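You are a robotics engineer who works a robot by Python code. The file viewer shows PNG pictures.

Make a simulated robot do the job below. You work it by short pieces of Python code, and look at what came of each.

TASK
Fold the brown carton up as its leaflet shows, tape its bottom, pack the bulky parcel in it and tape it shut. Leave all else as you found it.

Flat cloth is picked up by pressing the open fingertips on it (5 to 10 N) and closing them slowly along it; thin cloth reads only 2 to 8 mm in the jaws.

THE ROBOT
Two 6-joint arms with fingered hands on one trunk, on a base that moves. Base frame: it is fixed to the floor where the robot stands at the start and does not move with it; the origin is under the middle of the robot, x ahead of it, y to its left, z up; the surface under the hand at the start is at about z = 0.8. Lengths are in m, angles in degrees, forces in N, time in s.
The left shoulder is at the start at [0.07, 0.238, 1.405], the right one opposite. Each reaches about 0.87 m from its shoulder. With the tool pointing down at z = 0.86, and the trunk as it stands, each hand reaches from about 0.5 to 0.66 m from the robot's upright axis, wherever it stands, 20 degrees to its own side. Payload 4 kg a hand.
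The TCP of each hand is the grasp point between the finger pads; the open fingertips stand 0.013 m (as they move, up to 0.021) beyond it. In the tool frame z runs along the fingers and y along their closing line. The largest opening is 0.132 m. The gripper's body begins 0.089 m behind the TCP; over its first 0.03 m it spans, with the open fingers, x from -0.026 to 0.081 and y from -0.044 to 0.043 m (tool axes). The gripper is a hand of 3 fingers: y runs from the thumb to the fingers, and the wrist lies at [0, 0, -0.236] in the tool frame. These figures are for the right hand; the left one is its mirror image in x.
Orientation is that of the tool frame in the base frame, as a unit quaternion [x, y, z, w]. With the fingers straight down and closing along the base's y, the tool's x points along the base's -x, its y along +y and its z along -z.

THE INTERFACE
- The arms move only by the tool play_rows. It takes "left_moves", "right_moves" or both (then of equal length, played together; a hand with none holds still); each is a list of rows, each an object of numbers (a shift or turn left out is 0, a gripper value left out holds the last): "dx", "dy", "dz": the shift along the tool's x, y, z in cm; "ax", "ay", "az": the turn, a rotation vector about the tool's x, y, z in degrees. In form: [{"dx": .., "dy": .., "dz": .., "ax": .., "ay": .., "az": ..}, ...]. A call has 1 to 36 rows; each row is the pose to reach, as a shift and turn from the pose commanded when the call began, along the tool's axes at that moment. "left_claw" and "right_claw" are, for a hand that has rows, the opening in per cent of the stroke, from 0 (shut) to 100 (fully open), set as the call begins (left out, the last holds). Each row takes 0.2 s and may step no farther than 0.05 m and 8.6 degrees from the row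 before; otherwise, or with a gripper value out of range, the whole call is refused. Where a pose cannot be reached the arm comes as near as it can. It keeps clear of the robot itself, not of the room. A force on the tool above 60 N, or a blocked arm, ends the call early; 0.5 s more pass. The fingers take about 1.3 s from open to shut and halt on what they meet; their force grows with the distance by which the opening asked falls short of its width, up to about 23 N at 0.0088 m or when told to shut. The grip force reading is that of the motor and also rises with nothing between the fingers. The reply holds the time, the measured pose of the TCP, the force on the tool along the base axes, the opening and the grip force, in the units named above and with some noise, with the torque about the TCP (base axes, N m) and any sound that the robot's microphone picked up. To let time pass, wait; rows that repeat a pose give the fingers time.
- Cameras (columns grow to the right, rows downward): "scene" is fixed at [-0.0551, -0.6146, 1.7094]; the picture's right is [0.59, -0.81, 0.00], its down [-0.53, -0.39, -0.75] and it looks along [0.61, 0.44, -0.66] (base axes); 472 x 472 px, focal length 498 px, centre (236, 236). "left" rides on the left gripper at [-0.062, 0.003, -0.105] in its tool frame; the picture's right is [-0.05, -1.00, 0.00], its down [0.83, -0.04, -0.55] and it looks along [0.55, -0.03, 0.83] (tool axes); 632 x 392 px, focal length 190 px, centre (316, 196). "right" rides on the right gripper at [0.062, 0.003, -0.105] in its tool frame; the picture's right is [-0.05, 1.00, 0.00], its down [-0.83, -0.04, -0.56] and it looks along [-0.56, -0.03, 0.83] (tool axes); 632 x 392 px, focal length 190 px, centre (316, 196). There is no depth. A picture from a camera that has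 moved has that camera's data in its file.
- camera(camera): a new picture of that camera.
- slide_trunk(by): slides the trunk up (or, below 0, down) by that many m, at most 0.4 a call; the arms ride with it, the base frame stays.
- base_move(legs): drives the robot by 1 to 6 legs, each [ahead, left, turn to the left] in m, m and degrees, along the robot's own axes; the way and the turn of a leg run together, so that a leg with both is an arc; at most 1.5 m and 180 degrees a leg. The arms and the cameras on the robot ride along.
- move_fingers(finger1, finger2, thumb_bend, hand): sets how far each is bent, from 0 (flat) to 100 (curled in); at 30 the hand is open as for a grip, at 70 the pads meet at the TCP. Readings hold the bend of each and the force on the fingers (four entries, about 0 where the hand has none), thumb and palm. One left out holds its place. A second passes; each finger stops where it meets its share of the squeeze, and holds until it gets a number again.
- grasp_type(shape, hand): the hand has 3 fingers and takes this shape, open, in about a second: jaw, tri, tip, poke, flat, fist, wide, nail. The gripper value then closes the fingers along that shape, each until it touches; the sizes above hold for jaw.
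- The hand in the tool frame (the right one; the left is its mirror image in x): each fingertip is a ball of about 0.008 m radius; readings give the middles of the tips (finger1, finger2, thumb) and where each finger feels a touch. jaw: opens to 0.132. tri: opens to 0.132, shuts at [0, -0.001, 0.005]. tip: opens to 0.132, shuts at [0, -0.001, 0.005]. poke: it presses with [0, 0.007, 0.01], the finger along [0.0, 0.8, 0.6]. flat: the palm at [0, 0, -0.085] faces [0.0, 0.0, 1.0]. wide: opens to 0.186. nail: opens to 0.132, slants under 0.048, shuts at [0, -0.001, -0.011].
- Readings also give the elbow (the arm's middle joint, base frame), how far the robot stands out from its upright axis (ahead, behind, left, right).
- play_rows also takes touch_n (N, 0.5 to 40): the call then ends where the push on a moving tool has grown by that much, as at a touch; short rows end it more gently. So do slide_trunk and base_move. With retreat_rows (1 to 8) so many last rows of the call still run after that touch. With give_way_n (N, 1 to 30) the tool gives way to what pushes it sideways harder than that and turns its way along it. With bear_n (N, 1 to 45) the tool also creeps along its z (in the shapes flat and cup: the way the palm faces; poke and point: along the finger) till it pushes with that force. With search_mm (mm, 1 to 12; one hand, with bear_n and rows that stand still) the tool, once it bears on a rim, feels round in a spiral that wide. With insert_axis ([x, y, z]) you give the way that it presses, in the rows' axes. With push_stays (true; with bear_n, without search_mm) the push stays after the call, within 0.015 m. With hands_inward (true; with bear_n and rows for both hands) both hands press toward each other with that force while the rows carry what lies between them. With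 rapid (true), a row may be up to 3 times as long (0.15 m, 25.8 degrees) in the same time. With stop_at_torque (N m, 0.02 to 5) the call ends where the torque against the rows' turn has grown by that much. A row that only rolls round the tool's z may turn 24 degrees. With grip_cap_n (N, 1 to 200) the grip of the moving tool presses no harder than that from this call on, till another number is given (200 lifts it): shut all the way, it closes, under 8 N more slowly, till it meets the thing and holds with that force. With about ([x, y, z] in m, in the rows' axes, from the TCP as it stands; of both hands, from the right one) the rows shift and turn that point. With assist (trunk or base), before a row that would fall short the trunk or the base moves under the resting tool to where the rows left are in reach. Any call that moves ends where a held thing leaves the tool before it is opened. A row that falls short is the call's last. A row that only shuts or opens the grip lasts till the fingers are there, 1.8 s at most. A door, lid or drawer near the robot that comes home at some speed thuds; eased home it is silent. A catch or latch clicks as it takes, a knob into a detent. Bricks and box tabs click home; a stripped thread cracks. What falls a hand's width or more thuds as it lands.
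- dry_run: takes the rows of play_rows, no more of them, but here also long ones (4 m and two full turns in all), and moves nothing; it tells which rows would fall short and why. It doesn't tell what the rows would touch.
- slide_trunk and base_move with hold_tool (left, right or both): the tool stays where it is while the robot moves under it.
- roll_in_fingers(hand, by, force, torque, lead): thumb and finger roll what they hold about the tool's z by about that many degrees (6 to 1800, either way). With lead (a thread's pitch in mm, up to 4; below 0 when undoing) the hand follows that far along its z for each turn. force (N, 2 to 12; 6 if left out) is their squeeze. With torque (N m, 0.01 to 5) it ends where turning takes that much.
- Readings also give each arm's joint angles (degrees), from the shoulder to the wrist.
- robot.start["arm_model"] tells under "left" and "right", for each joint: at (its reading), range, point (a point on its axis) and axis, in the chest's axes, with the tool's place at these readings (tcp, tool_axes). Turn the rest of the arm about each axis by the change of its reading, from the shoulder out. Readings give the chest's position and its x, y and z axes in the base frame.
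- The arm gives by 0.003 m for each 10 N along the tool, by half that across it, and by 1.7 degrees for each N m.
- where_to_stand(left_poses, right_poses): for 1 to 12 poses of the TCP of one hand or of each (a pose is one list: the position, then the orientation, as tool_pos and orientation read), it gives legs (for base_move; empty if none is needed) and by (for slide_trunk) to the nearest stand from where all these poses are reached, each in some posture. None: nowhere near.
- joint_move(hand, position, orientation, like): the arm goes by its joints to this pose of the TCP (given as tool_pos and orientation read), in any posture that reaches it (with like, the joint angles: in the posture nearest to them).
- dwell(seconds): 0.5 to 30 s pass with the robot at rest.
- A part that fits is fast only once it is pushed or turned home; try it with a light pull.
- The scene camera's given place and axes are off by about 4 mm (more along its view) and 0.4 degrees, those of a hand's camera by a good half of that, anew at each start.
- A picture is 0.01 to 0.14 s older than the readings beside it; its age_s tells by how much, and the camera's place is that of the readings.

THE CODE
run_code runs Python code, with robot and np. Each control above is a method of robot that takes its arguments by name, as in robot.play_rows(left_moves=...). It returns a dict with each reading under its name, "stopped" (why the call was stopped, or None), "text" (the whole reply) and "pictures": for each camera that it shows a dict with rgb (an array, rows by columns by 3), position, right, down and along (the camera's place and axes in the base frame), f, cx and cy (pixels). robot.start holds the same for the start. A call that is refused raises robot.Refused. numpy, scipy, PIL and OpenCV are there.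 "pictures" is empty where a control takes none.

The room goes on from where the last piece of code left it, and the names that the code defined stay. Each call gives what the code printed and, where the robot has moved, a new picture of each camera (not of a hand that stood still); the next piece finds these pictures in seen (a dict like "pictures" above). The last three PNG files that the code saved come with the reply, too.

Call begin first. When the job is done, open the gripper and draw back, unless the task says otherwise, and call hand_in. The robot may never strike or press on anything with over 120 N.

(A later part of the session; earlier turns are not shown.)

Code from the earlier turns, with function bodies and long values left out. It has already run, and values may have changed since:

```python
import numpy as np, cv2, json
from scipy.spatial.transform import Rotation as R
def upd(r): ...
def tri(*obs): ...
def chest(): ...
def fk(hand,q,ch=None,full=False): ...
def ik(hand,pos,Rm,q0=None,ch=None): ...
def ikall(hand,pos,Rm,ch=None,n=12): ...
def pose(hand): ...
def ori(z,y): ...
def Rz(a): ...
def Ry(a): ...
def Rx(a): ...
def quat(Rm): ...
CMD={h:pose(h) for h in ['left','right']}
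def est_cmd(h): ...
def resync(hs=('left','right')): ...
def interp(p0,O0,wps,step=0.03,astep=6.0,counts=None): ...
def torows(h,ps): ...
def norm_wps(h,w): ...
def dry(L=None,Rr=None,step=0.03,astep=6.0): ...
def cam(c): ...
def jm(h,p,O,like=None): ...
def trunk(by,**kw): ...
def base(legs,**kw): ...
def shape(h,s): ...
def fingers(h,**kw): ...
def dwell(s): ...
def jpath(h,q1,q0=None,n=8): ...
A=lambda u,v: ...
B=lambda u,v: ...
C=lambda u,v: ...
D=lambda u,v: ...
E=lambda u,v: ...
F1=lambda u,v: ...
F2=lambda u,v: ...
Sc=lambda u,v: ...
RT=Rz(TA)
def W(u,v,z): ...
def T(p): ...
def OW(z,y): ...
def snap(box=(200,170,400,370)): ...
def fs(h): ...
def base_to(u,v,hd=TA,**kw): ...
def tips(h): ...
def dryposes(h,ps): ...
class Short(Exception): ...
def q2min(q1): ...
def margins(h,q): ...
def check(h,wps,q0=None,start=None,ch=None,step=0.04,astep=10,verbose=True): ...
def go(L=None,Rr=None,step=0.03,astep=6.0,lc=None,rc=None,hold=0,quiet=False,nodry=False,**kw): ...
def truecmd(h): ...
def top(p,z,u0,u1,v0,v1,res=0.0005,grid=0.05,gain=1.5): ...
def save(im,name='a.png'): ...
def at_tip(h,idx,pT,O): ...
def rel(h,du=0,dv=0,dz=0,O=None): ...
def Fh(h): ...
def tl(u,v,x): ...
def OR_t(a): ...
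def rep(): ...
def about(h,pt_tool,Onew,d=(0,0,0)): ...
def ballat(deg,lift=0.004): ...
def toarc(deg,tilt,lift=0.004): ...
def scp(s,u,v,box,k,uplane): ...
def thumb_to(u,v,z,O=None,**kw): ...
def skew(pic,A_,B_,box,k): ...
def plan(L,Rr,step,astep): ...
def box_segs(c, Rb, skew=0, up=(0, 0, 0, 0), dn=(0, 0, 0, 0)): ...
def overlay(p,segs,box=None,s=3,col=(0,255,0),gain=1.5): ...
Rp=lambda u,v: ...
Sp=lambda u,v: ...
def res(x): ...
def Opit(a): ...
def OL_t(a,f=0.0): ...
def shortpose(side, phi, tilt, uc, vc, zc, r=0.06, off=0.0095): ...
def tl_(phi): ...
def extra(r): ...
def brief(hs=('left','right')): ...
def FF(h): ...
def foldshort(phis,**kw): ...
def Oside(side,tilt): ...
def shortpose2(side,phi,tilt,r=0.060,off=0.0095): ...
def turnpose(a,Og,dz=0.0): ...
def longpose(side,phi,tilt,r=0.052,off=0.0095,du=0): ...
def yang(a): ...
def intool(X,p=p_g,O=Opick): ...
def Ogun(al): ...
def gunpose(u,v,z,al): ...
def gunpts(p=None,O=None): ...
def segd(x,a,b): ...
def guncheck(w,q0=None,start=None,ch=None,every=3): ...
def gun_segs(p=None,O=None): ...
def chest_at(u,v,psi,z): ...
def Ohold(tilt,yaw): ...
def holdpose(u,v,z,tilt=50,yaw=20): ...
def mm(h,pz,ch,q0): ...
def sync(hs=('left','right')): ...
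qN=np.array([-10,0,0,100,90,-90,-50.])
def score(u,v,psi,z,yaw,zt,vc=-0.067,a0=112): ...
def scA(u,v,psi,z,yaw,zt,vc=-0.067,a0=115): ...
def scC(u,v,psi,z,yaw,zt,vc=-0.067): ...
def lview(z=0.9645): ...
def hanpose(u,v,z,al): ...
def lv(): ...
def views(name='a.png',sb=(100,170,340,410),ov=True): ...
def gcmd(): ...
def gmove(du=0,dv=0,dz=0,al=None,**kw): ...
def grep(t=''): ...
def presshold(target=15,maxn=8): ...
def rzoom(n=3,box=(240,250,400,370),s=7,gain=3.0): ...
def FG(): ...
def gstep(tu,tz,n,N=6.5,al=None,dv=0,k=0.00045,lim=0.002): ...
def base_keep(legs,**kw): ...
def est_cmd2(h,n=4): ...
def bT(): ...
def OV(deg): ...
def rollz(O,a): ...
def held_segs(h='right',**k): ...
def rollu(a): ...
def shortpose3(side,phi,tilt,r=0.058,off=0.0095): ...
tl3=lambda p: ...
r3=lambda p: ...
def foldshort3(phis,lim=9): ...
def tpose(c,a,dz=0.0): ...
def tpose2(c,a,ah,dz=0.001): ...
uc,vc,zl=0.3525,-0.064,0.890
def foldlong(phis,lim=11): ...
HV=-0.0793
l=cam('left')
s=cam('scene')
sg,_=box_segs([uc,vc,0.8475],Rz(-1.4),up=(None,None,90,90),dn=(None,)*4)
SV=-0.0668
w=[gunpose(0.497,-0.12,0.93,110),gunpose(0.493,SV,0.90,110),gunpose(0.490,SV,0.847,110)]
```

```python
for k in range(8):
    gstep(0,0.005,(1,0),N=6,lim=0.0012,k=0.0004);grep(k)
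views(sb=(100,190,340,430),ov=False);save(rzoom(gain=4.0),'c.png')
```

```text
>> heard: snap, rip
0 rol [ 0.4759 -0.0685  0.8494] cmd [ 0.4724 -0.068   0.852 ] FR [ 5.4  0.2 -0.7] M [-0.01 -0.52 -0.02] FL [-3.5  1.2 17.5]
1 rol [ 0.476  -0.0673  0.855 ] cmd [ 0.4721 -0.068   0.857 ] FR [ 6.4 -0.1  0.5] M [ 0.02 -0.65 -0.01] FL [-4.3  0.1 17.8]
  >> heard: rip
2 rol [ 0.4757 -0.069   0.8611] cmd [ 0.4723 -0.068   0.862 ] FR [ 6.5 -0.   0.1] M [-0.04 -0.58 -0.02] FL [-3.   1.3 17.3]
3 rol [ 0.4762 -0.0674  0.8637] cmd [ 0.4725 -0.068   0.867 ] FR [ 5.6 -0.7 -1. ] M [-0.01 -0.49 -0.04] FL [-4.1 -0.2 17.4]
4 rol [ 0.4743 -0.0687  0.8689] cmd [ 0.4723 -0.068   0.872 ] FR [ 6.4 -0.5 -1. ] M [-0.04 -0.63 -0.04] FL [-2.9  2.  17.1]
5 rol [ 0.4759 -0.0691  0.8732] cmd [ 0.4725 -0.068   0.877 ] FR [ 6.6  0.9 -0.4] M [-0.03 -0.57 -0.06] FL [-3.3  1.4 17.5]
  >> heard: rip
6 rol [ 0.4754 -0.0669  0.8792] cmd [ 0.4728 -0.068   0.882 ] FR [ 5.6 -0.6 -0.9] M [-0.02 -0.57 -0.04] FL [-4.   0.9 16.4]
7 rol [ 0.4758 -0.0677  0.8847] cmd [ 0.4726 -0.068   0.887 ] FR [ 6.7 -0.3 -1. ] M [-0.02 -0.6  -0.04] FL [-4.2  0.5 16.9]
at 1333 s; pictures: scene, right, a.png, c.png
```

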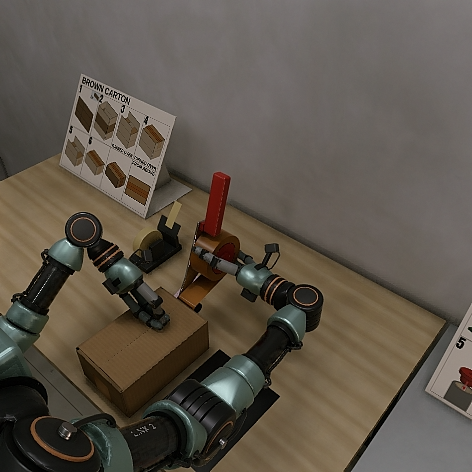

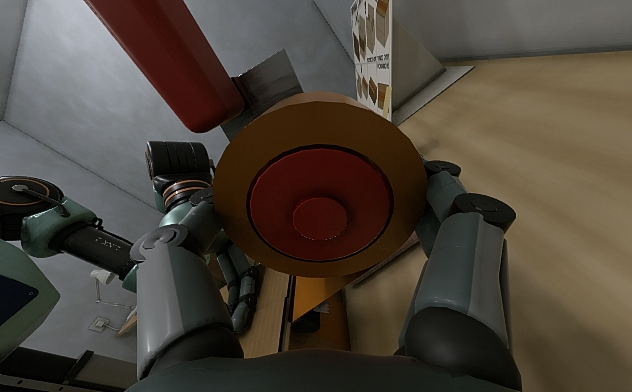

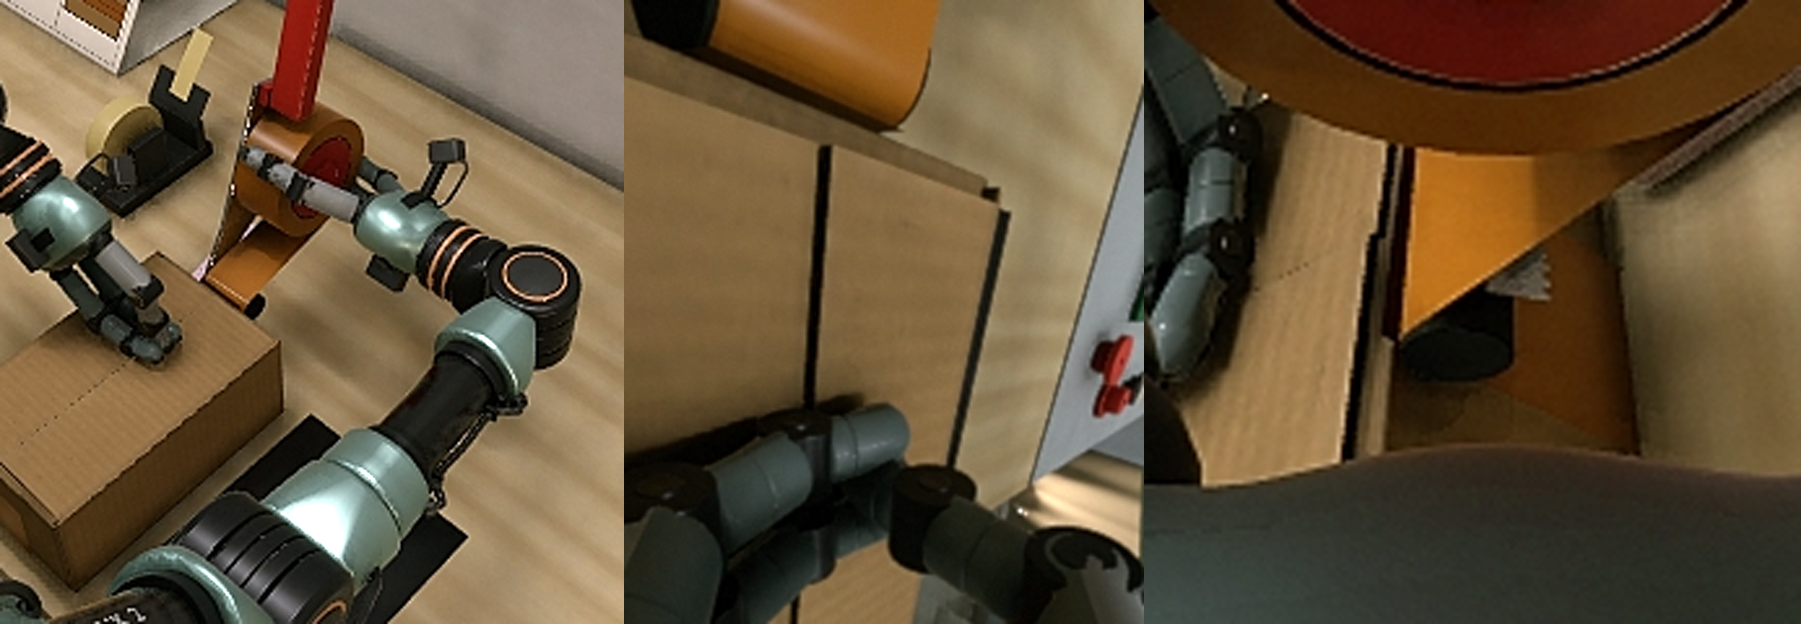

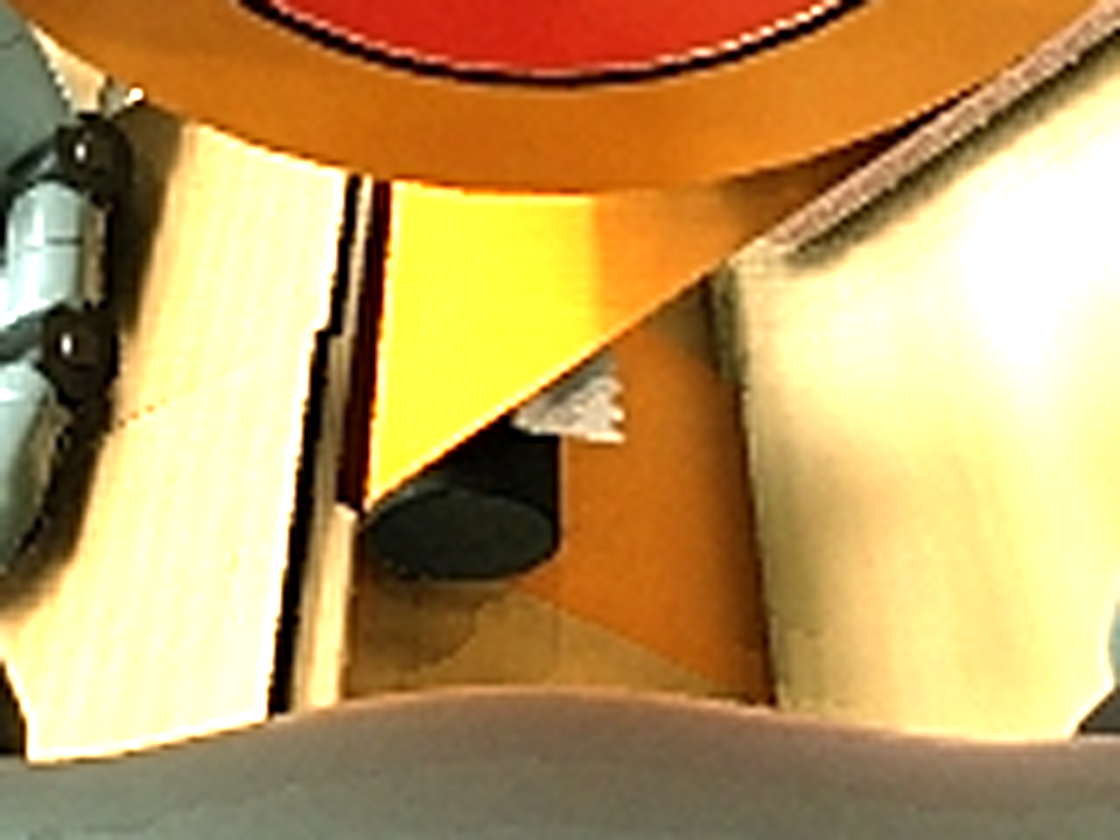

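```python
path=[(0.4726,0.8915,110),(0.4724,0.895,108),(0.4711,0.898,105),(0.4682,0.9002,102.5),(0.4655,0.9025,100),(0.4625,0.9048,97),(0.458,0.9055,95)]
for u,z,al in path:
    g=gcmd();gmove(u-g[0],0,z-g[2],al=al,step=0.003,astep=3,hold=2);grep(al)
    if np.linalg.norm(FG())>13:break
views(sb=(100,190,340,430),ov=False)
```

```text
110 rol [ 0.4749 -0.067   0.8875] cmd [ 0.4726 -0.068   0.8915] FR [ 5.  -0.8 -1.9] M [ 0.01 -0.52 -0.04] FL [-3.2  0.5 17.2]
108 rol [ 0.4748 -0.068   0.893 ] cmd [ 0.4724 -0.068   0.895 ] FR [5.3 0.1 0.9] M [-0.   -0.33 -0.02] FL [-4.2  0.3 17. ]
  >> heard: rip
105 rol [ 0.4709 -0.067   0.8979] cmd [ 0.4711 -0.068   0.898 ] FR [ 3.4 -0.1  2.9] M [0.05 0.07 0.  ] FL [-2.1  1.1 16.8]
102.5 rol [ 0.4684 -0.0678  0.9001] cmd [ 0.4682 -0.068   0.9002] FR [2.8 0.4 2.6] M [ 0.06 -0.    0.03] FL [-3.3  0.6 15.9]
100 rol [ 0.4676 -0.068   0.9012] cmd [ 0.4655 -0.068   0.9025] FR [5.7 1.8 3. ] M [ 0.07 -0.32 -0.05] FL [-3.6  0.1 16.7]
97 rol [ 0.4656 -0.0681  0.9038] cmd [ 0.4625 -0.068   0.9048] FR [3.3 0.8 3.7] M [ 0.04 -0.22  0.  ] FL [-1.9  0.6 16.6]
95 rol [ 0.4578 -0.0672  0.9056] cmd [ 0.458  -0.068   0.9055] FR [0.5 0.  4.3] M [-0.02  0.27 -0.06] FL [-1.4  0.1 15.4]
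at 1344 s; pictures: scene, right, a.png
```

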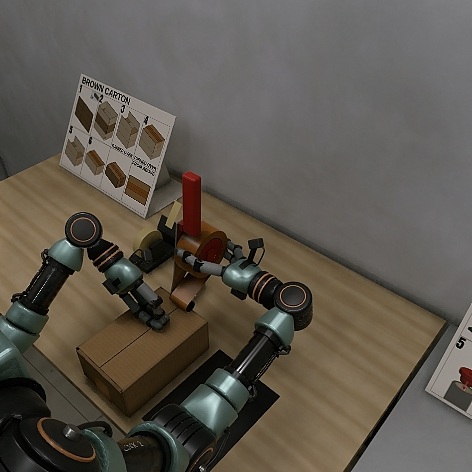

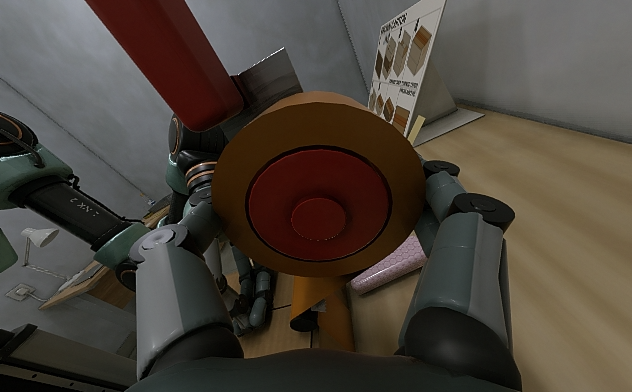

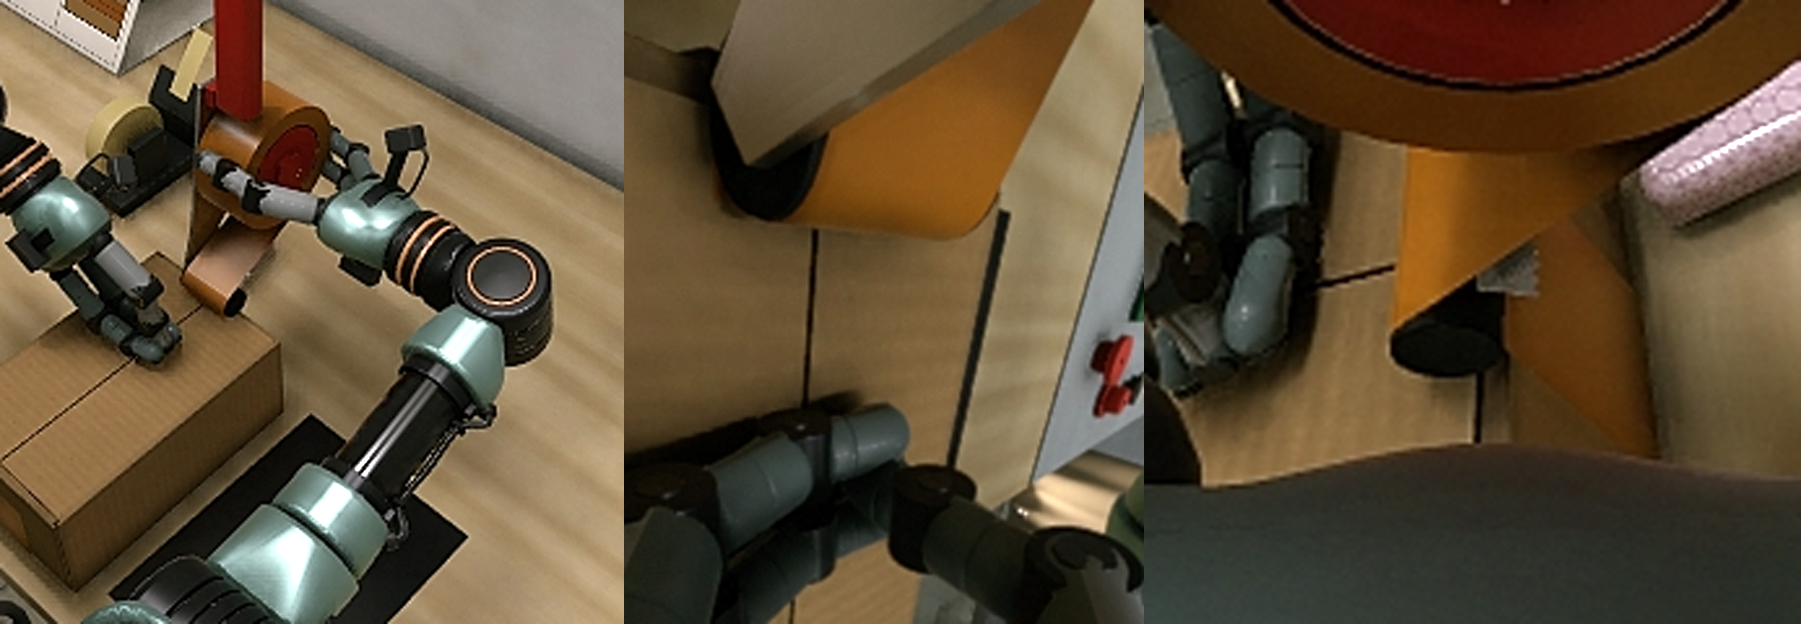

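```python
gstep(0,0,(0,1),N=9);grep()
for k in range(3):
    gstep(-0.005,0,(0,1),N=9.5,dv=0.0001);grep(k)
gstep(0,0,(0,1),N=10);grep()
go(L=rel('left',0,0.002,0.012),step=0.003,hold=2,quiet=True);grep('lifted')
go(L=rel('left',-0.02,0.06,0.035),step=0.015,hold=1,quiet=True);grep('away')
views(sb=(70,190,310,430),ov=False)
```

```text
rol [ 0.4577 -0.068   0.9055] cmd [ 0.458  -0.068   0.9035] FR [0.9 0.9 8.7] M [-0.    0.4  -0.01] FL [-1.4  0.9 16. ]
0 rol [ 0.4514 -0.0676  0.905 ] cmd [ 0.453  -0.0679  0.9031] FR [-0.4  0.8  7.2] M [-0.01  0.34 -0.03] FL [-1.6  0.6 15.3]
1 rol [ 0.4464 -0.0675  0.9056] cmd [ 0.448  -0.0678  0.9021] FR [0.7 0.5 8.5] M [-0.03  0.48 -0.01] FL [-1.5  1.5 15.4]
  >> heard: rip
2 rol [ 0.4418 -0.0674  0.9039] cmd [ 0.443  -0.0677  0.9017] FR [ 1.3 -0.7  8.2] M [-0.03  0.5   0.01] FL [-0.7  0.6 14.7]
 rol [ 0.4418 -0.0675  0.9035] cmd [ 0.443  -0.0677  0.9008] FR [1.  0.8 9.7] M [-0.05  0.56  0.03] FL [-1.2  1.2 14.8]
lifted rol [ 0.442  -0.0679  0.9046] cmd [ 0.443  -0.0677  0.9008] FR [-0.5  0.4  9.5] M [-0.04  0.64  0.  ] FL [-0.2  0.5 -0.9]
away rol [ 0.4421 -0.068   0.9045] cmd [ 0.443  -0.0677  0.9008] FR [ 0.9 -1.3  9.7] M [-0.05  0.67  0.04] FL [-0.5 -0.5 -0.1]
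at 1355 s; pictures: scene, right, left, a.png
```

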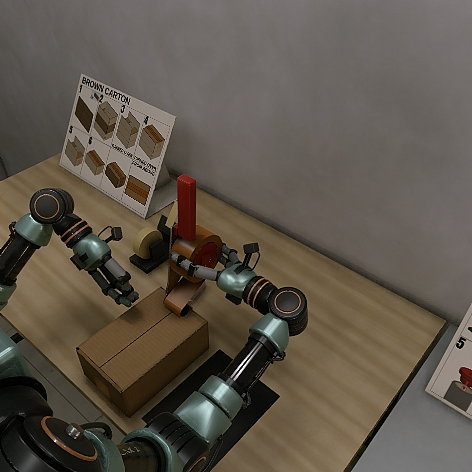

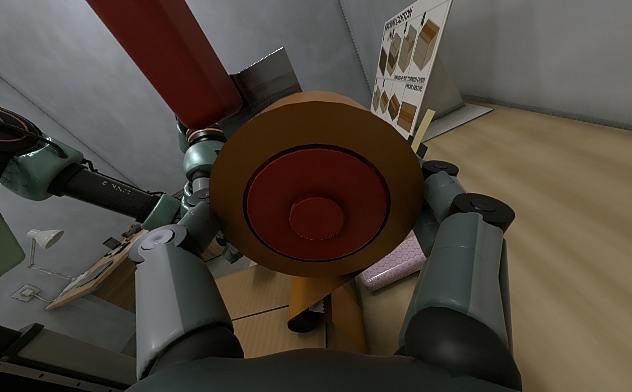

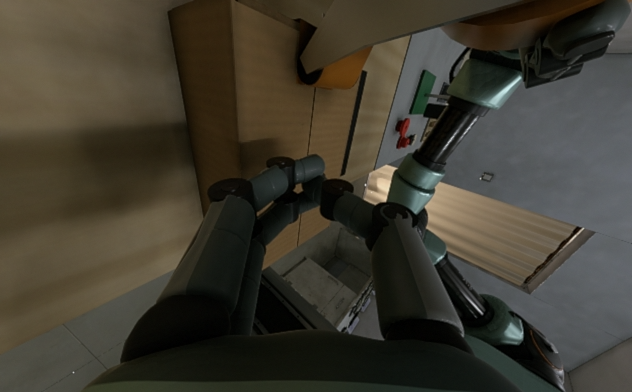

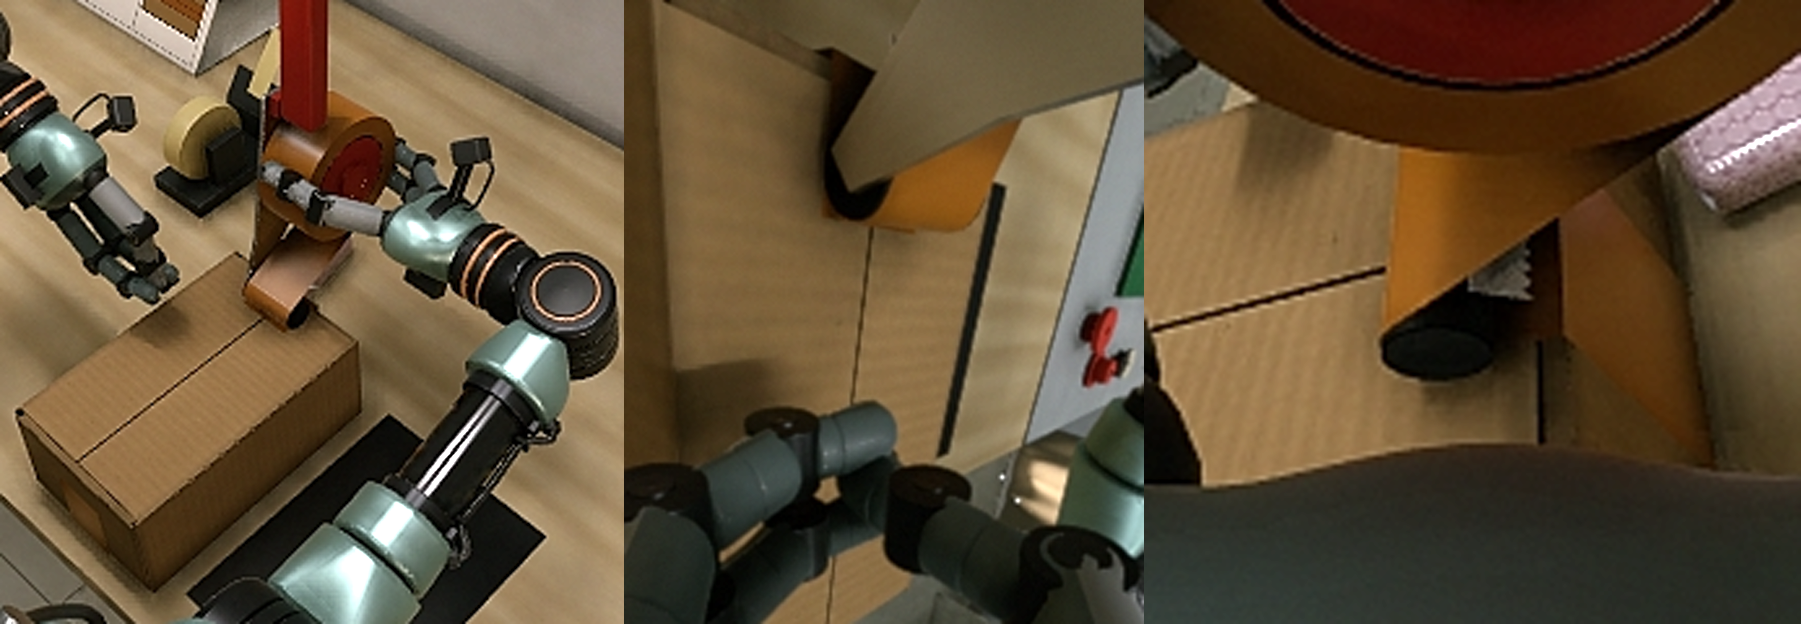

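```python
def base_keep2(legs,**kw):
    p0={h:pose(h)[0] for h in CMD};old=dict(CMD)
    r=upd(robot.base_move(legs=legs,**kw));extra(r);dwell(0.6)
    for h in old:
        d=(pose(h)[0]-p0[h])*[1,1,0]
        CMD[h]=(old[h][0]+d,old[h][1])
    return r
for k in range(3):
    r=base_keep2([[-0.044,0.001,0]],touch_n=15);grep(k)
    if r['stopped']:break
    if FG()[2]<8.5: gstep(0,0,(0,1),N=10);grep('  re')
views(sb=(20,190,260,430),ov=False)
```

```text
>> heard: rip
0 rol [ 0.3985 -0.0657  0.9051] cmd [ 0.4003 -0.0651  0.9008] FR [ 0.  -0.4  2.7] M [0.02 0.16 0.01] FL [-1.1  0.1  0. ]
  re rol [ 0.3967 -0.0654  0.9051] cmd [ 0.4003 -0.0651  0.8988] FR [ 0.1 -0.6  5.8] M [-0.03  0.4   0.  ] FL [ 1.3  0.  -0.6]
  >> heard: rip
1 rol [ 0.3519 -0.0642  0.9053] cmd [ 0.3567 -0.0637  0.8988] FR [-0.  -0.6  0.8] M [-0.01  0.11  0.03] FL [-0.1 -0.4  0.6]
  re rol [ 0.3523 -0.0648  0.9043] cmd [ 0.3567 -0.0637  0.8968] FR [ 0.6 -0.   4.9] M [-0.01  0.28  0.02] FL [-0.2  0.9  0.1]
  >> heard: rip
2 rol [ 0.308  -0.0636  0.9058] cmd [ 0.313  -0.0624  0.8968] FR [-0.5  0.3  2.5] M [ 0.01  0.21 -0.03] FL [-0.   0.4 -0.2]
  !! right off by 0.0070 m 3.5 deg
  re rol [ 0.3078 -0.0636  0.9059] cmd [ 0.3078 -0.0636  0.9059] FR [0.5 0.4 4.2] M [0.02 0.32 0.01] FL [ 0.1 -0.1  0.2]
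at 1367 s; pictures: scene, right, left, a.png
```

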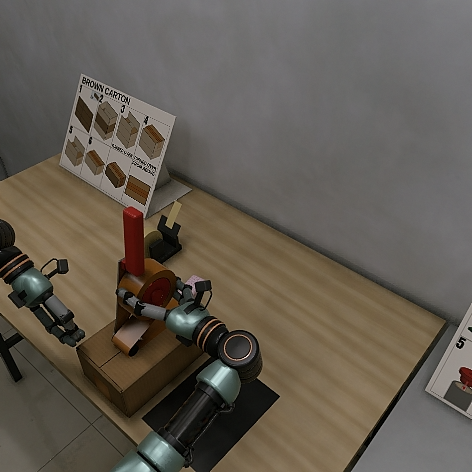

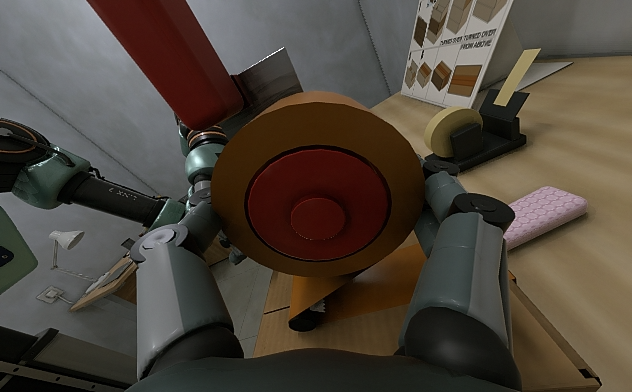

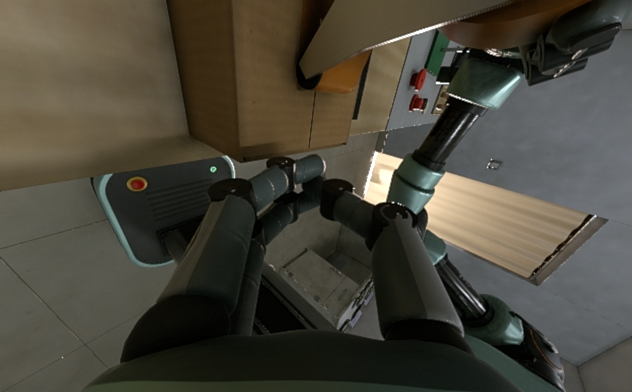

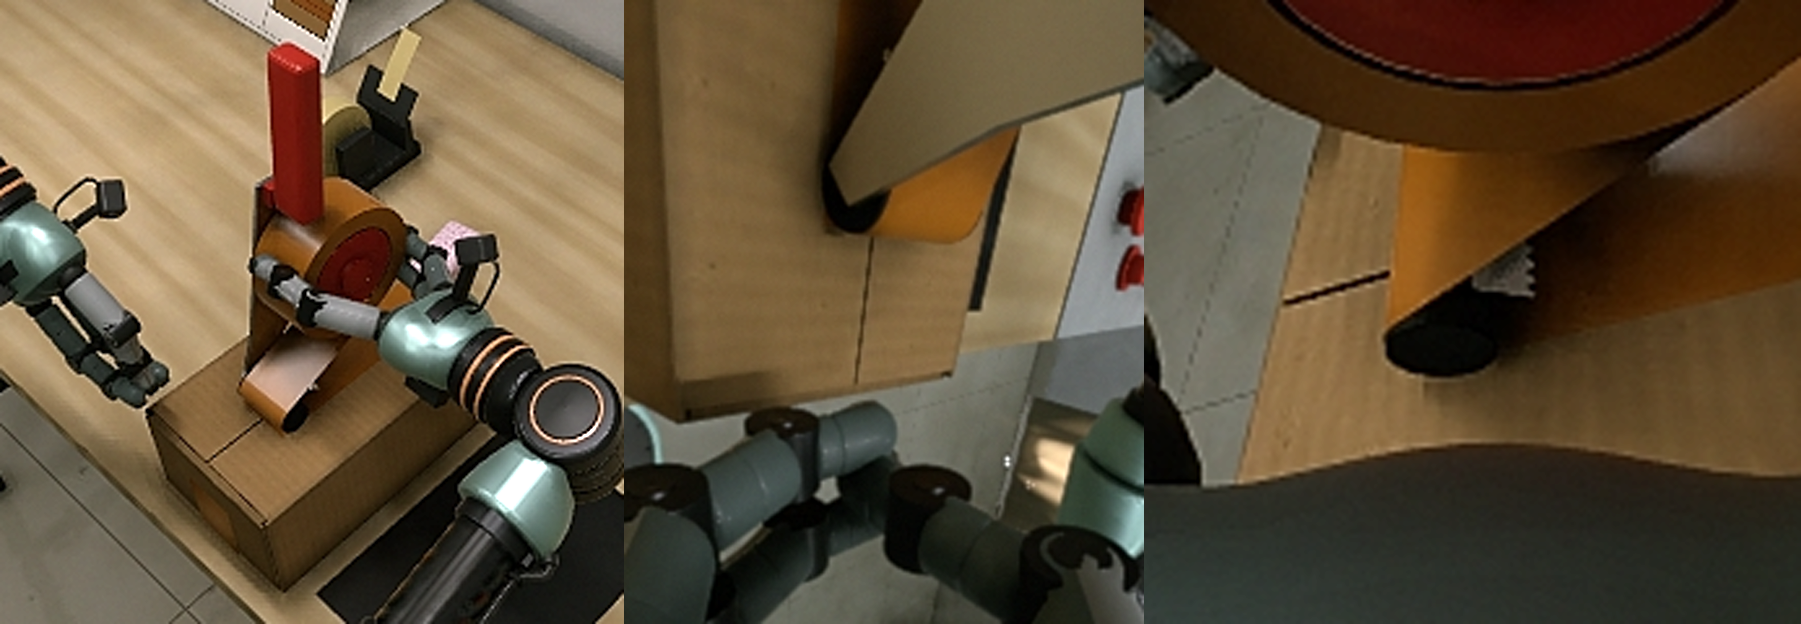

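```python
CMD['left']=pose('left')
gstep(0,0,(0,1),N=10);grep()
go(L=rel('left',0.09,0.05,0.01),step=0.03,quiet=True)
ur,vr=bT();print(ur,vr)
r=upd(robot.base_move(legs=[[float(-0.228-ur),float(-0.078-vr),0]],hold_tool='right'));extra(r)
CMD['right']=est_cmd2('right');CMD['left']=pose('left');grep();print(bT())
print(np.degrees(R.from_matrix(RT.T@CMD['right'][1]@Ogun(95).T@RT).as_rotvec()))
for k in range(3):
    if FG()[2]>8.5:break
    gstep(0,0,(0,1),N=10);grep()
guncheck([gunpose(0.28,-0.063,0.902,60),gunpose(0.255,-0.062,0.902,25),gunpose(0.228,-0.062,0.895,22),gunpose(0.228,-0.062,0.84,22),gunpose(0.228,-0.062,0.84,50)],every=3)
q,e=ik('right',*gunpose(0.228,-0.062,0.84,22),qN);_,_,pts=fk('right',q,None,True);print(T(pts[3]),T(pts[5]))
```

```text
rol [ 0.3076 -0.0633  0.9046] cmd [ 0.3078 -0.0636  0.9039] FR [ 1.3 -0.2  7.9] M [-0.03  0.54  0.  ] FL [-0.5  0.5 -0.6]
-0.17573226744098194 -0.10712371436825371
 rol [ 0.3037 -0.0636  0.9047] cmd [ 0.3041 -0.0637  0.9046] FR [ 0.7 -0.5  2.3] M [0.05 0.16 0.02] FL [0.3 0.  0.1]
[-0.2327 -0.0802]
[0.0946 4.1271 0.3764]
 rol [ 0.3033 -0.0637  0.9044] cmd [ 0.3041 -0.0637  0.9026] FR [1.  0.1 6.1] M [-0.02  0.36  0.  ] FL [-0.7 -0.5 -0.2]
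 rol [ 0.3029 -0.063   0.904 ] cmd [ 0.3041 -0.0637  0.9008] FR [ 0.8 -0.   7.8] M [-0.05  0.53  0.02] FL [-0.3 -0.3  0.7]
 rol [ 0.3024 -0.0625  0.9036] cmd [ 0.3041 -0.0637  0.8999] FR [ 0.7 -0.6 10.7] M [-0.01  0.68  0.03] FL [-0.5 -0.5 -0.5]
[ 34.  -2.  65.  88. -89.  30.] e0.0 rol [ 0.3  -0.06  0.9 ] han [ 0.33 -0.06  1.2 ] d_fore 0.31 d_up 0.43 body 11
[ 22.  -3.  86.  87. -90.  16.] e0.0 rol [ 0.28 -0.06  0.9 ] han [ 0.19 -0.06  1.18] d_fore 0.30 d_up 0.38 body 7
[ 12.  -4. 100.  86. -91.  -3.] e0.0 rol [ 0.27 -0.06  0.9 ] han [ 0.08 -0.06  1.13] d_fore 0.28 d_up 0.32 body 6
[  1.  -5. 110.  85. -92. -24.] e0.0 rol [ 0.26 -0.06  0.9 ] han [-0.01 -0.06  1.05] d_fore 0.25 d_up 0.27 body 5
[ -6.  -5. 106.  86. -91. -39.] e0.0 rol [ 0.23 -0.06  0.84] han [-0.04 -0.06  0.98] d_fore 0.24 d_up 0.27 body 5
[  1.  -4. 101.  86. -91. -15.] e0.0 rol [ 0.23 -0.06  0.84] han [ 0.03 -0.06  1.06] d_fore 0.27 d_up 0.29 body 6
[  4.  -4. 100.  86. -91.  -7.] e0.0 rol [ 0.23 -0.06  0.84] han [ 0.05 -0.06  1.09] d_fore 0.28 d_up 0.31 body 6
[-0.1668 -0.2906  0.9127] [ 0.1493 -0.2953  0.9334]
at 1379 s; pictures: scene, right, left
```

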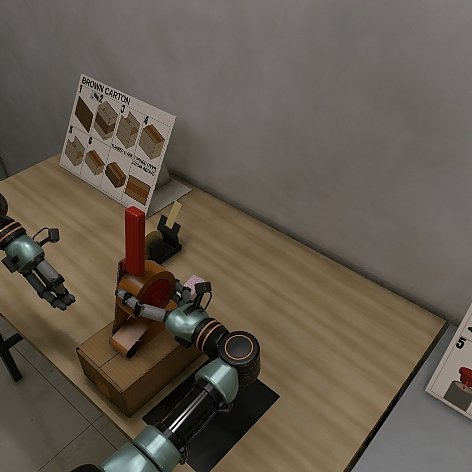

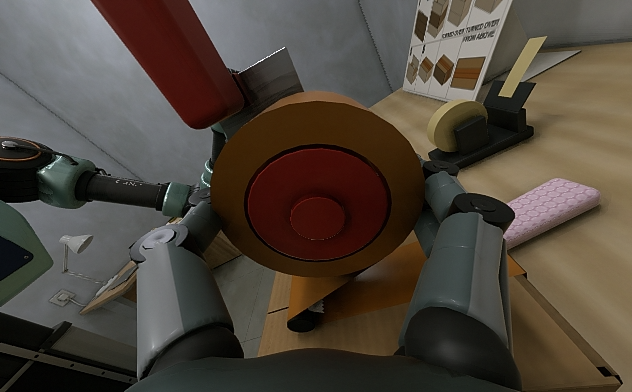

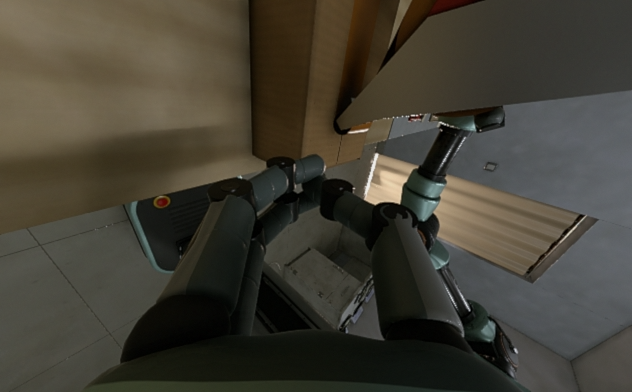

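```python
for al in (90,81,72,63,54,45,35,26):
    gstep(-0.0047,0,(0,1),N=9,al=al,dv=0.00018);grep(al)
w=[holdpose(0.35,-0.015,0.95,50,10),holdpose(0.35,-0.072,0.922,50,10)]
check('left',w)
go(L=w,step=0.02,quiet=True)
go(L=holdpose(0.35,-0.072,0.911,50,10),step=0.003,hold=3,quiet=True);grep()
presshold(17,10);grep()
views(sb=(20,200,260,440),ov=False)
```

```text
>> heard: rip
90 rol [ 0.2981 -0.064   0.9039] cmd [ 0.2994 -0.0635  0.9006] FR [ 1.  -0.   9.5] M [-0.01  0.52  0.03] FL [-0.3 -0.   0. ]
81 rol [ 0.2951 -0.0634  0.9056] cmd [ 0.2947 -0.0633  0.9008] FR [-0.2 -0.6  9.6] M [-0.02  0.41  0.01] FL [0.3 0.  0. ]
72 rol [ 0.2899 -0.0613  0.9043] cmd [ 0.29   -0.0631  0.9011] FR [0.4 0.5 9.9] M [-0.    0.16 -0.03] FL [ 0.5 -0.4  0.1]
63 rol [ 0.2865 -0.0637  0.9049] cmd [ 0.2853 -0.063   0.9015] FR [ 0.5 -0.5 10.9] M [ 0.05 -0.07  0.04] FL [0.5 0.8 0.4]
54 rol [ 0.2825 -0.0619  0.9053] cmd [ 0.2806 -0.0628  0.9024] FR [-0.6 -0.2  9.8] M [ 0.04 -0.28 -0.01] FL [ 1.  -0.3  0.2]
  >> heard: rip
45 rol [ 0.2767 -0.0615  0.9058] cmd [ 0.2759 -0.0626  0.9027] FR [ 0.9 -0.4  8.5] M [ 0.04 -0.44  0.02] FL [ 1.1  0.6 -0.4]
35 rol [ 0.2727 -0.0601  0.9069] cmd [ 0.2712 -0.0624  0.9025] FR [ 0.8 -0.7  6.9] M [ 0.03 -0.58  0.  ] FL [0.1 0.2 0.9]
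26 rol [ 0.2698 -0.0628  0.9044] cmd [ 0.2665 -0.0622  0.9016] FR [ 0.7 -0.7  7.1] M [ 0.08 -0.69 -0.01] FL [0.2 0.1 0.3]
left end q [ 29.  -8.  86.  42. -98. 116.] err 0.00 jump 8 min|q6| 98 {'body': 4, 'q6': 10}
 rol [ 0.269  -0.0627  0.9042] cmd [ 0.2665 -0.0622  0.9016] FR [ 0.8 -0.3  8.1] M [ 0.02 -0.63 -0.02] FL [ 0.8 -0.1  0.4]
  !! left off by 0.0061 m 0.4 deg
  !! left off by 0.0069 m 0.6 deg
holder [-2.6  2.2 16.2] [ 0.3518 -0.0685  0.9076]
 rol [ 0.2662 -0.062   0.9056] cmd [ 0.2665 -0.0622  0.9016] FR [ 0.9 -0.2  6.1] M [ 0.03 -0.63  0.01] FL [-2.6  2.2 16.2]
at 1408 s; pictures: scene, right, left, a.png
```

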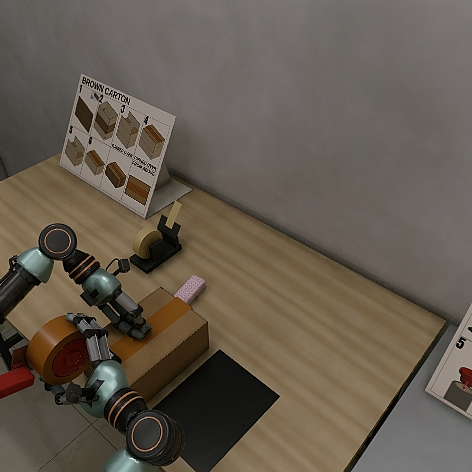

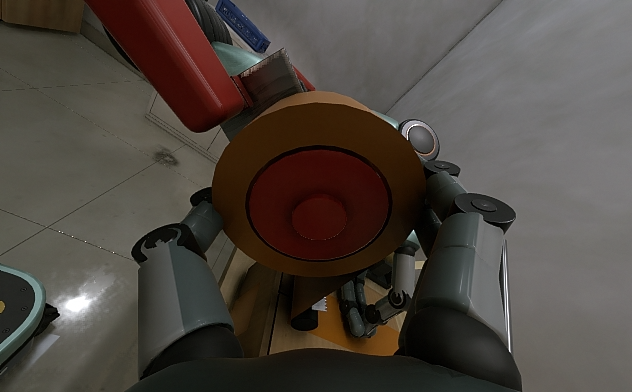

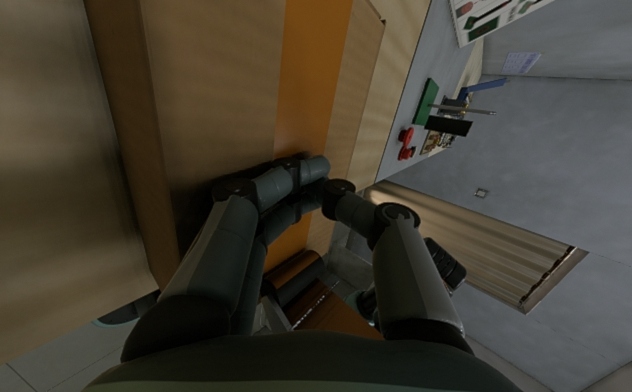

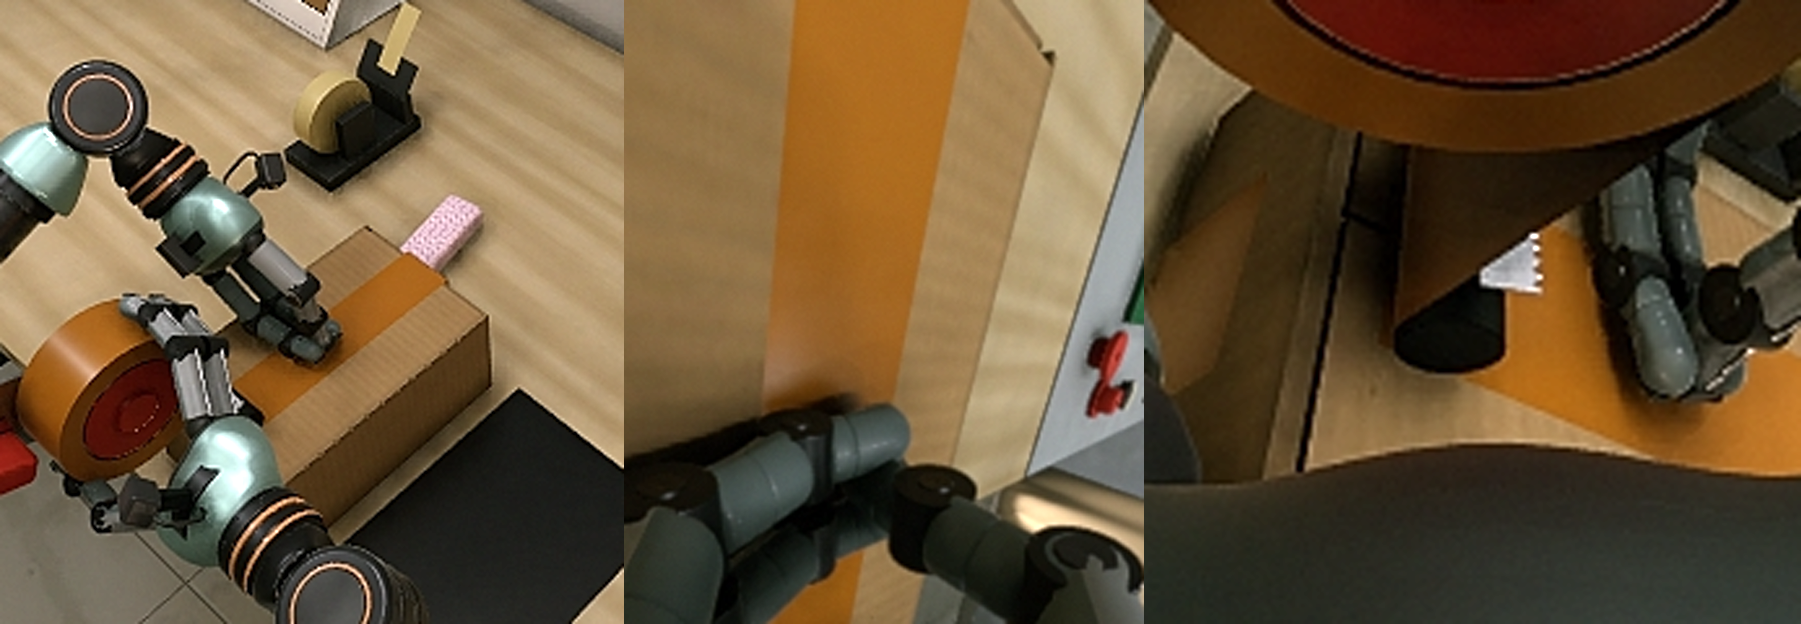

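```python
for k in range(5):
    gstep(-0.0047,0,(0,1),N=8,al=26-(k+1)*0.8,dv=0.0001);grep(k)
for th in (110,130,150):
    a=np.radians(th);a0=np.radians(th-20)
    d=0.012*np.array([np.cos(a)-np.cos(a0),np.sin(a)-np.sin(a0)])
    gstep(d[0],d[1],(np.cos(a0),np.sin(a0)),N=6,lim=0.0015);grep(th)
gmove(-0.001,0,-0.003,step=0.002,hold=2);grep('c')
gmove(0.0,0,-0.003,step=0.002,hold=2);grep('c')
save(rzoom(gain=4.0),'c.png')
```

```text
0 rol [ 0.2635 -0.0623  0.9055] cmd [ 0.2618 -0.0621  0.9007] FR [ 1.6 -0.6  7. ] M [ 0.05 -0.7   0.  ] FL [-2.6  2.  14.7]
  >> heard: rip
1 rol [ 0.2589 -0.0614  0.9049] cmd [ 0.2571 -0.062   0.9003] FR [1.1 1.  8.4] M [ 0.01 -0.81  0.02] FL [-2.2  2.9 14.6]
2 rol [ 0.2561 -0.0621  0.9051] cmd [ 0.2524 -0.0619  0.9004] FR [0.6 0.4 8.6] M [ 0.07 -0.76 -0.03] FL [-2.9  2.4 16. ]
3 rol [ 0.2494 -0.0613  0.9056] cmd [ 0.2477 -0.0618  0.9007] FR [ 1.4 -0.1  7.6] M [ 0.05 -0.76 -0.01] FL [-2.8  2.  15.9]
4 rol [ 0.2439 -0.0621  0.9071] cmd [ 0.243  -0.0617  0.9005] FR [0.7 0.2 8.1] M [ 0.04 -0.7   0.01] FL [-2.5  1.3 15.7]
110 rol [ 0.2363 -0.0627  0.9011] cmd [ 0.2389 -0.0617  0.9008] FR [-3.7  0.6  4.1] M [-0.01 -0.11 -0.03] FL [-1.5  1.9 14.1]
130 rol [ 0.2336 -0.0615  0.9002] cmd [ 0.2354 -0.0617  0.8983] FR [-3.1 -0.8  5.3] M [ 0.03 -0.29 -0.07] FL [-0.7  1.9 14. ]
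  >> heard: rip
150 rol [ 0.2284 -0.0617  0.8907] cmd [ 0.2327 -0.0617  0.8951] FR [-4.2 -0.1  1.1] M [-0.    0.28 -0.09] FL [-2.2  1.8 13.9]
c rol [ 0.2285 -0.0621  0.8903] cmd [ 0.2317 -0.0617  0.8921] FR [-2.   0.4 -0.5] M [-0.03  0.19 -0.09] FL [-2.9  2.5 14.7]
c rol [ 0.2291 -0.0606  0.887 ] cmd [ 0.2317 -0.0617  0.8891] FR [-3.   0.3 -0.3] M [ 0.01  0.22 -0.05] FL [-2.6  3.1 14.8]
at 1422 s; pictures: scene, right, c.png
```

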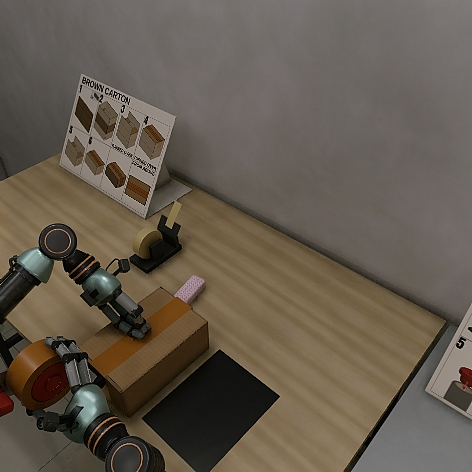

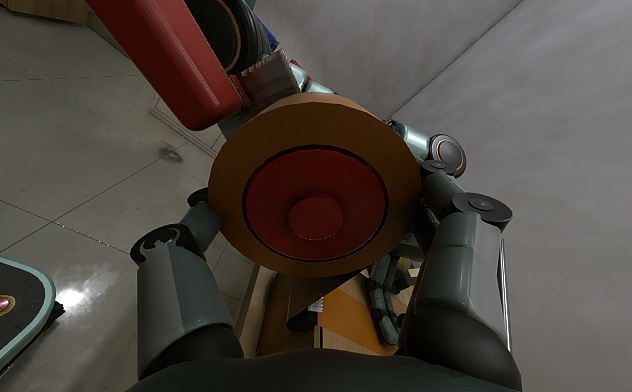

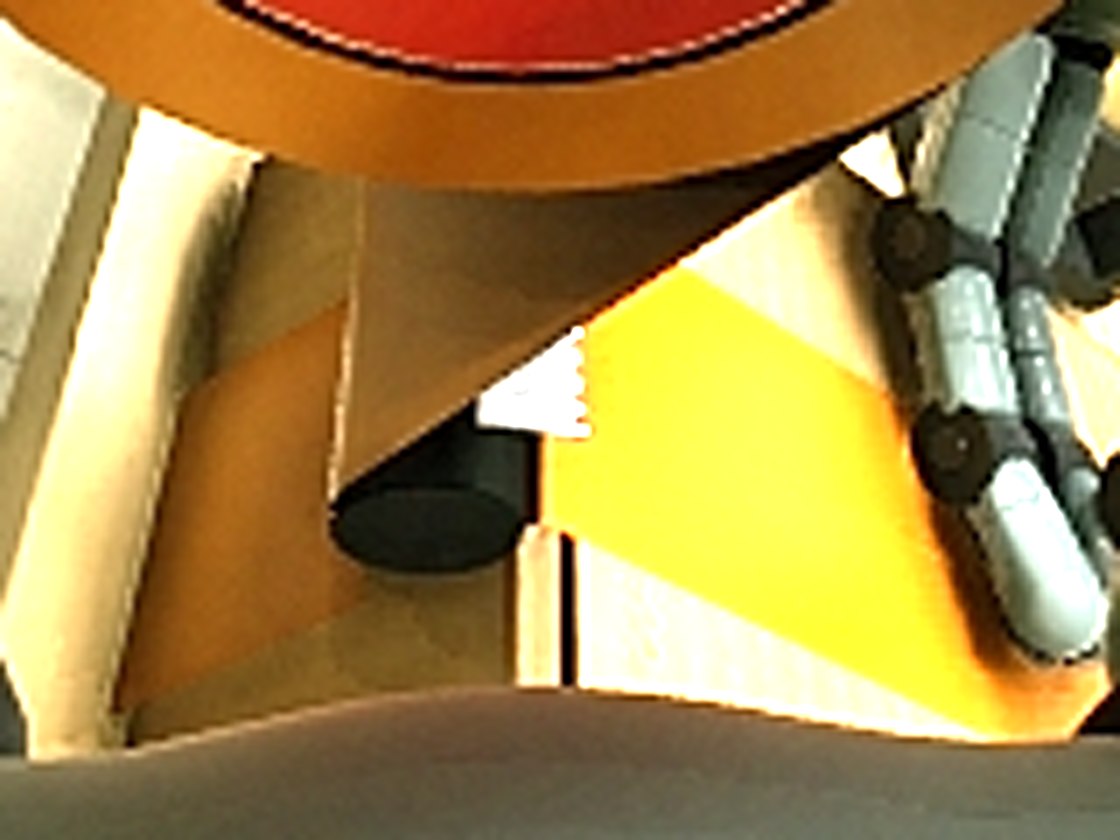

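```python
gstep(0,0,(-1,0),N=6.5,lim=0.002,k=0.0006);grep()
for k in range(10):
    gstep(0,-0.005,(-1,0),N=6,lim=0.0015,k=0.0005);grep(k)
print(gunpts())
save(rzoom(gain=4.0),'c.png')
```

```text
rol [ 0.229  -0.0605  0.8861] cmd [ 0.2337 -0.0617  0.8891] FR [-5.4 -0.3 -0.4] M [ 0.02  0.38 -0.1 ] FL [-0.9  2.1 14.1]
0 rol [ 0.2295 -0.0608  0.8808] cmd [ 0.234  -0.0617  0.8841] FR [-6.3 -0.5  0.5] M [ 0.04  0.45 -0.09] FL [-2.3  1.6 14.9]
1 rol [ 0.2303 -0.0617  0.877 ] cmd [ 0.2339 -0.0617  0.8791] FR [-6.3 -0.3  0.2] M [-0.03  0.52 -0.12] FL [-1.   1.4 14.5]
  >> heard: rip
2 rol [ 0.2309 -0.0607  0.8713] cmd [ 0.2337 -0.0617  0.8741] FR [-7.   0.1 -0. ] M [-0.03  0.44 -0.11] FL [ 0.4  2.1 14.8]
3 rol [ 0.2289 -0.0635  0.866 ] cmd [ 0.2332 -0.0617  0.8691] FR [-5.1  0.3 -0.3] M [-0.02  0.44 -0.1 ] FL [-0.3  0.8 14.6]
4 rol [ 0.2297 -0.0615  0.8614] cmd [ 0.2336 -0.0617  0.8641] FR [-6.4 -0.6  0.1] M [ 0.04  0.51 -0.12] FL [ 0.5  3.2 14.4]
  >> heard: rip
5 rol [ 0.2301 -0.0616  0.8565] cmd [ 0.2334 -0.0617  0.8591] FR [-6.3  0.1 -1. ] M [ 0.01  0.47 -0.12] FL [ 0.4  2.9 14.7]
6 rol [ 0.2303 -0.061   0.8509] cmd [ 0.2333 -0.0617  0.8541] FR [-6.1  0.2  0.8] M [ 0.    0.43 -0.1 ] FL [-0.1  2.  14.1]
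  >> heard: snap, rip
7 rol [ 0.2293 -0.0606  0.8454] cmd [ 0.2332 -0.0617  0.8491] FR [-5.9 -0.4  0.3] M [ 0.04  0.49 -0.15] FL [ 0.5  2.4 14.4]
  >> heard: rip
8 rol [ 0.2303 -0.0627  0.8403] cmd [ 0.2333 -0.0617  0.8441] FR [-7.5  0.2  0.3] M [-0.03  0.54 -0.12] FL [ 0.8  1.9 12.8]
9 rol [ 0.2293 -0.0614  0.8367] cmd [ 0.2325 -0.0617  0.8391] FR [-5.3  0.5  0.6] M [ 0.    0.43 -0.08] FL [ 0.7  2.5 14.4]
{'rol': array([ 0.2293, -0.0614,  0.8367]), 'hub': array([ 0.153 , -0.0584,  0.932 ]), 'blade': array([ 0.23  , -0.0614,  0.8658]), 'han': array([-0.0372, -0.0584,  0.9768])}
at 1435 s; pictures: scene, right, c.png
```

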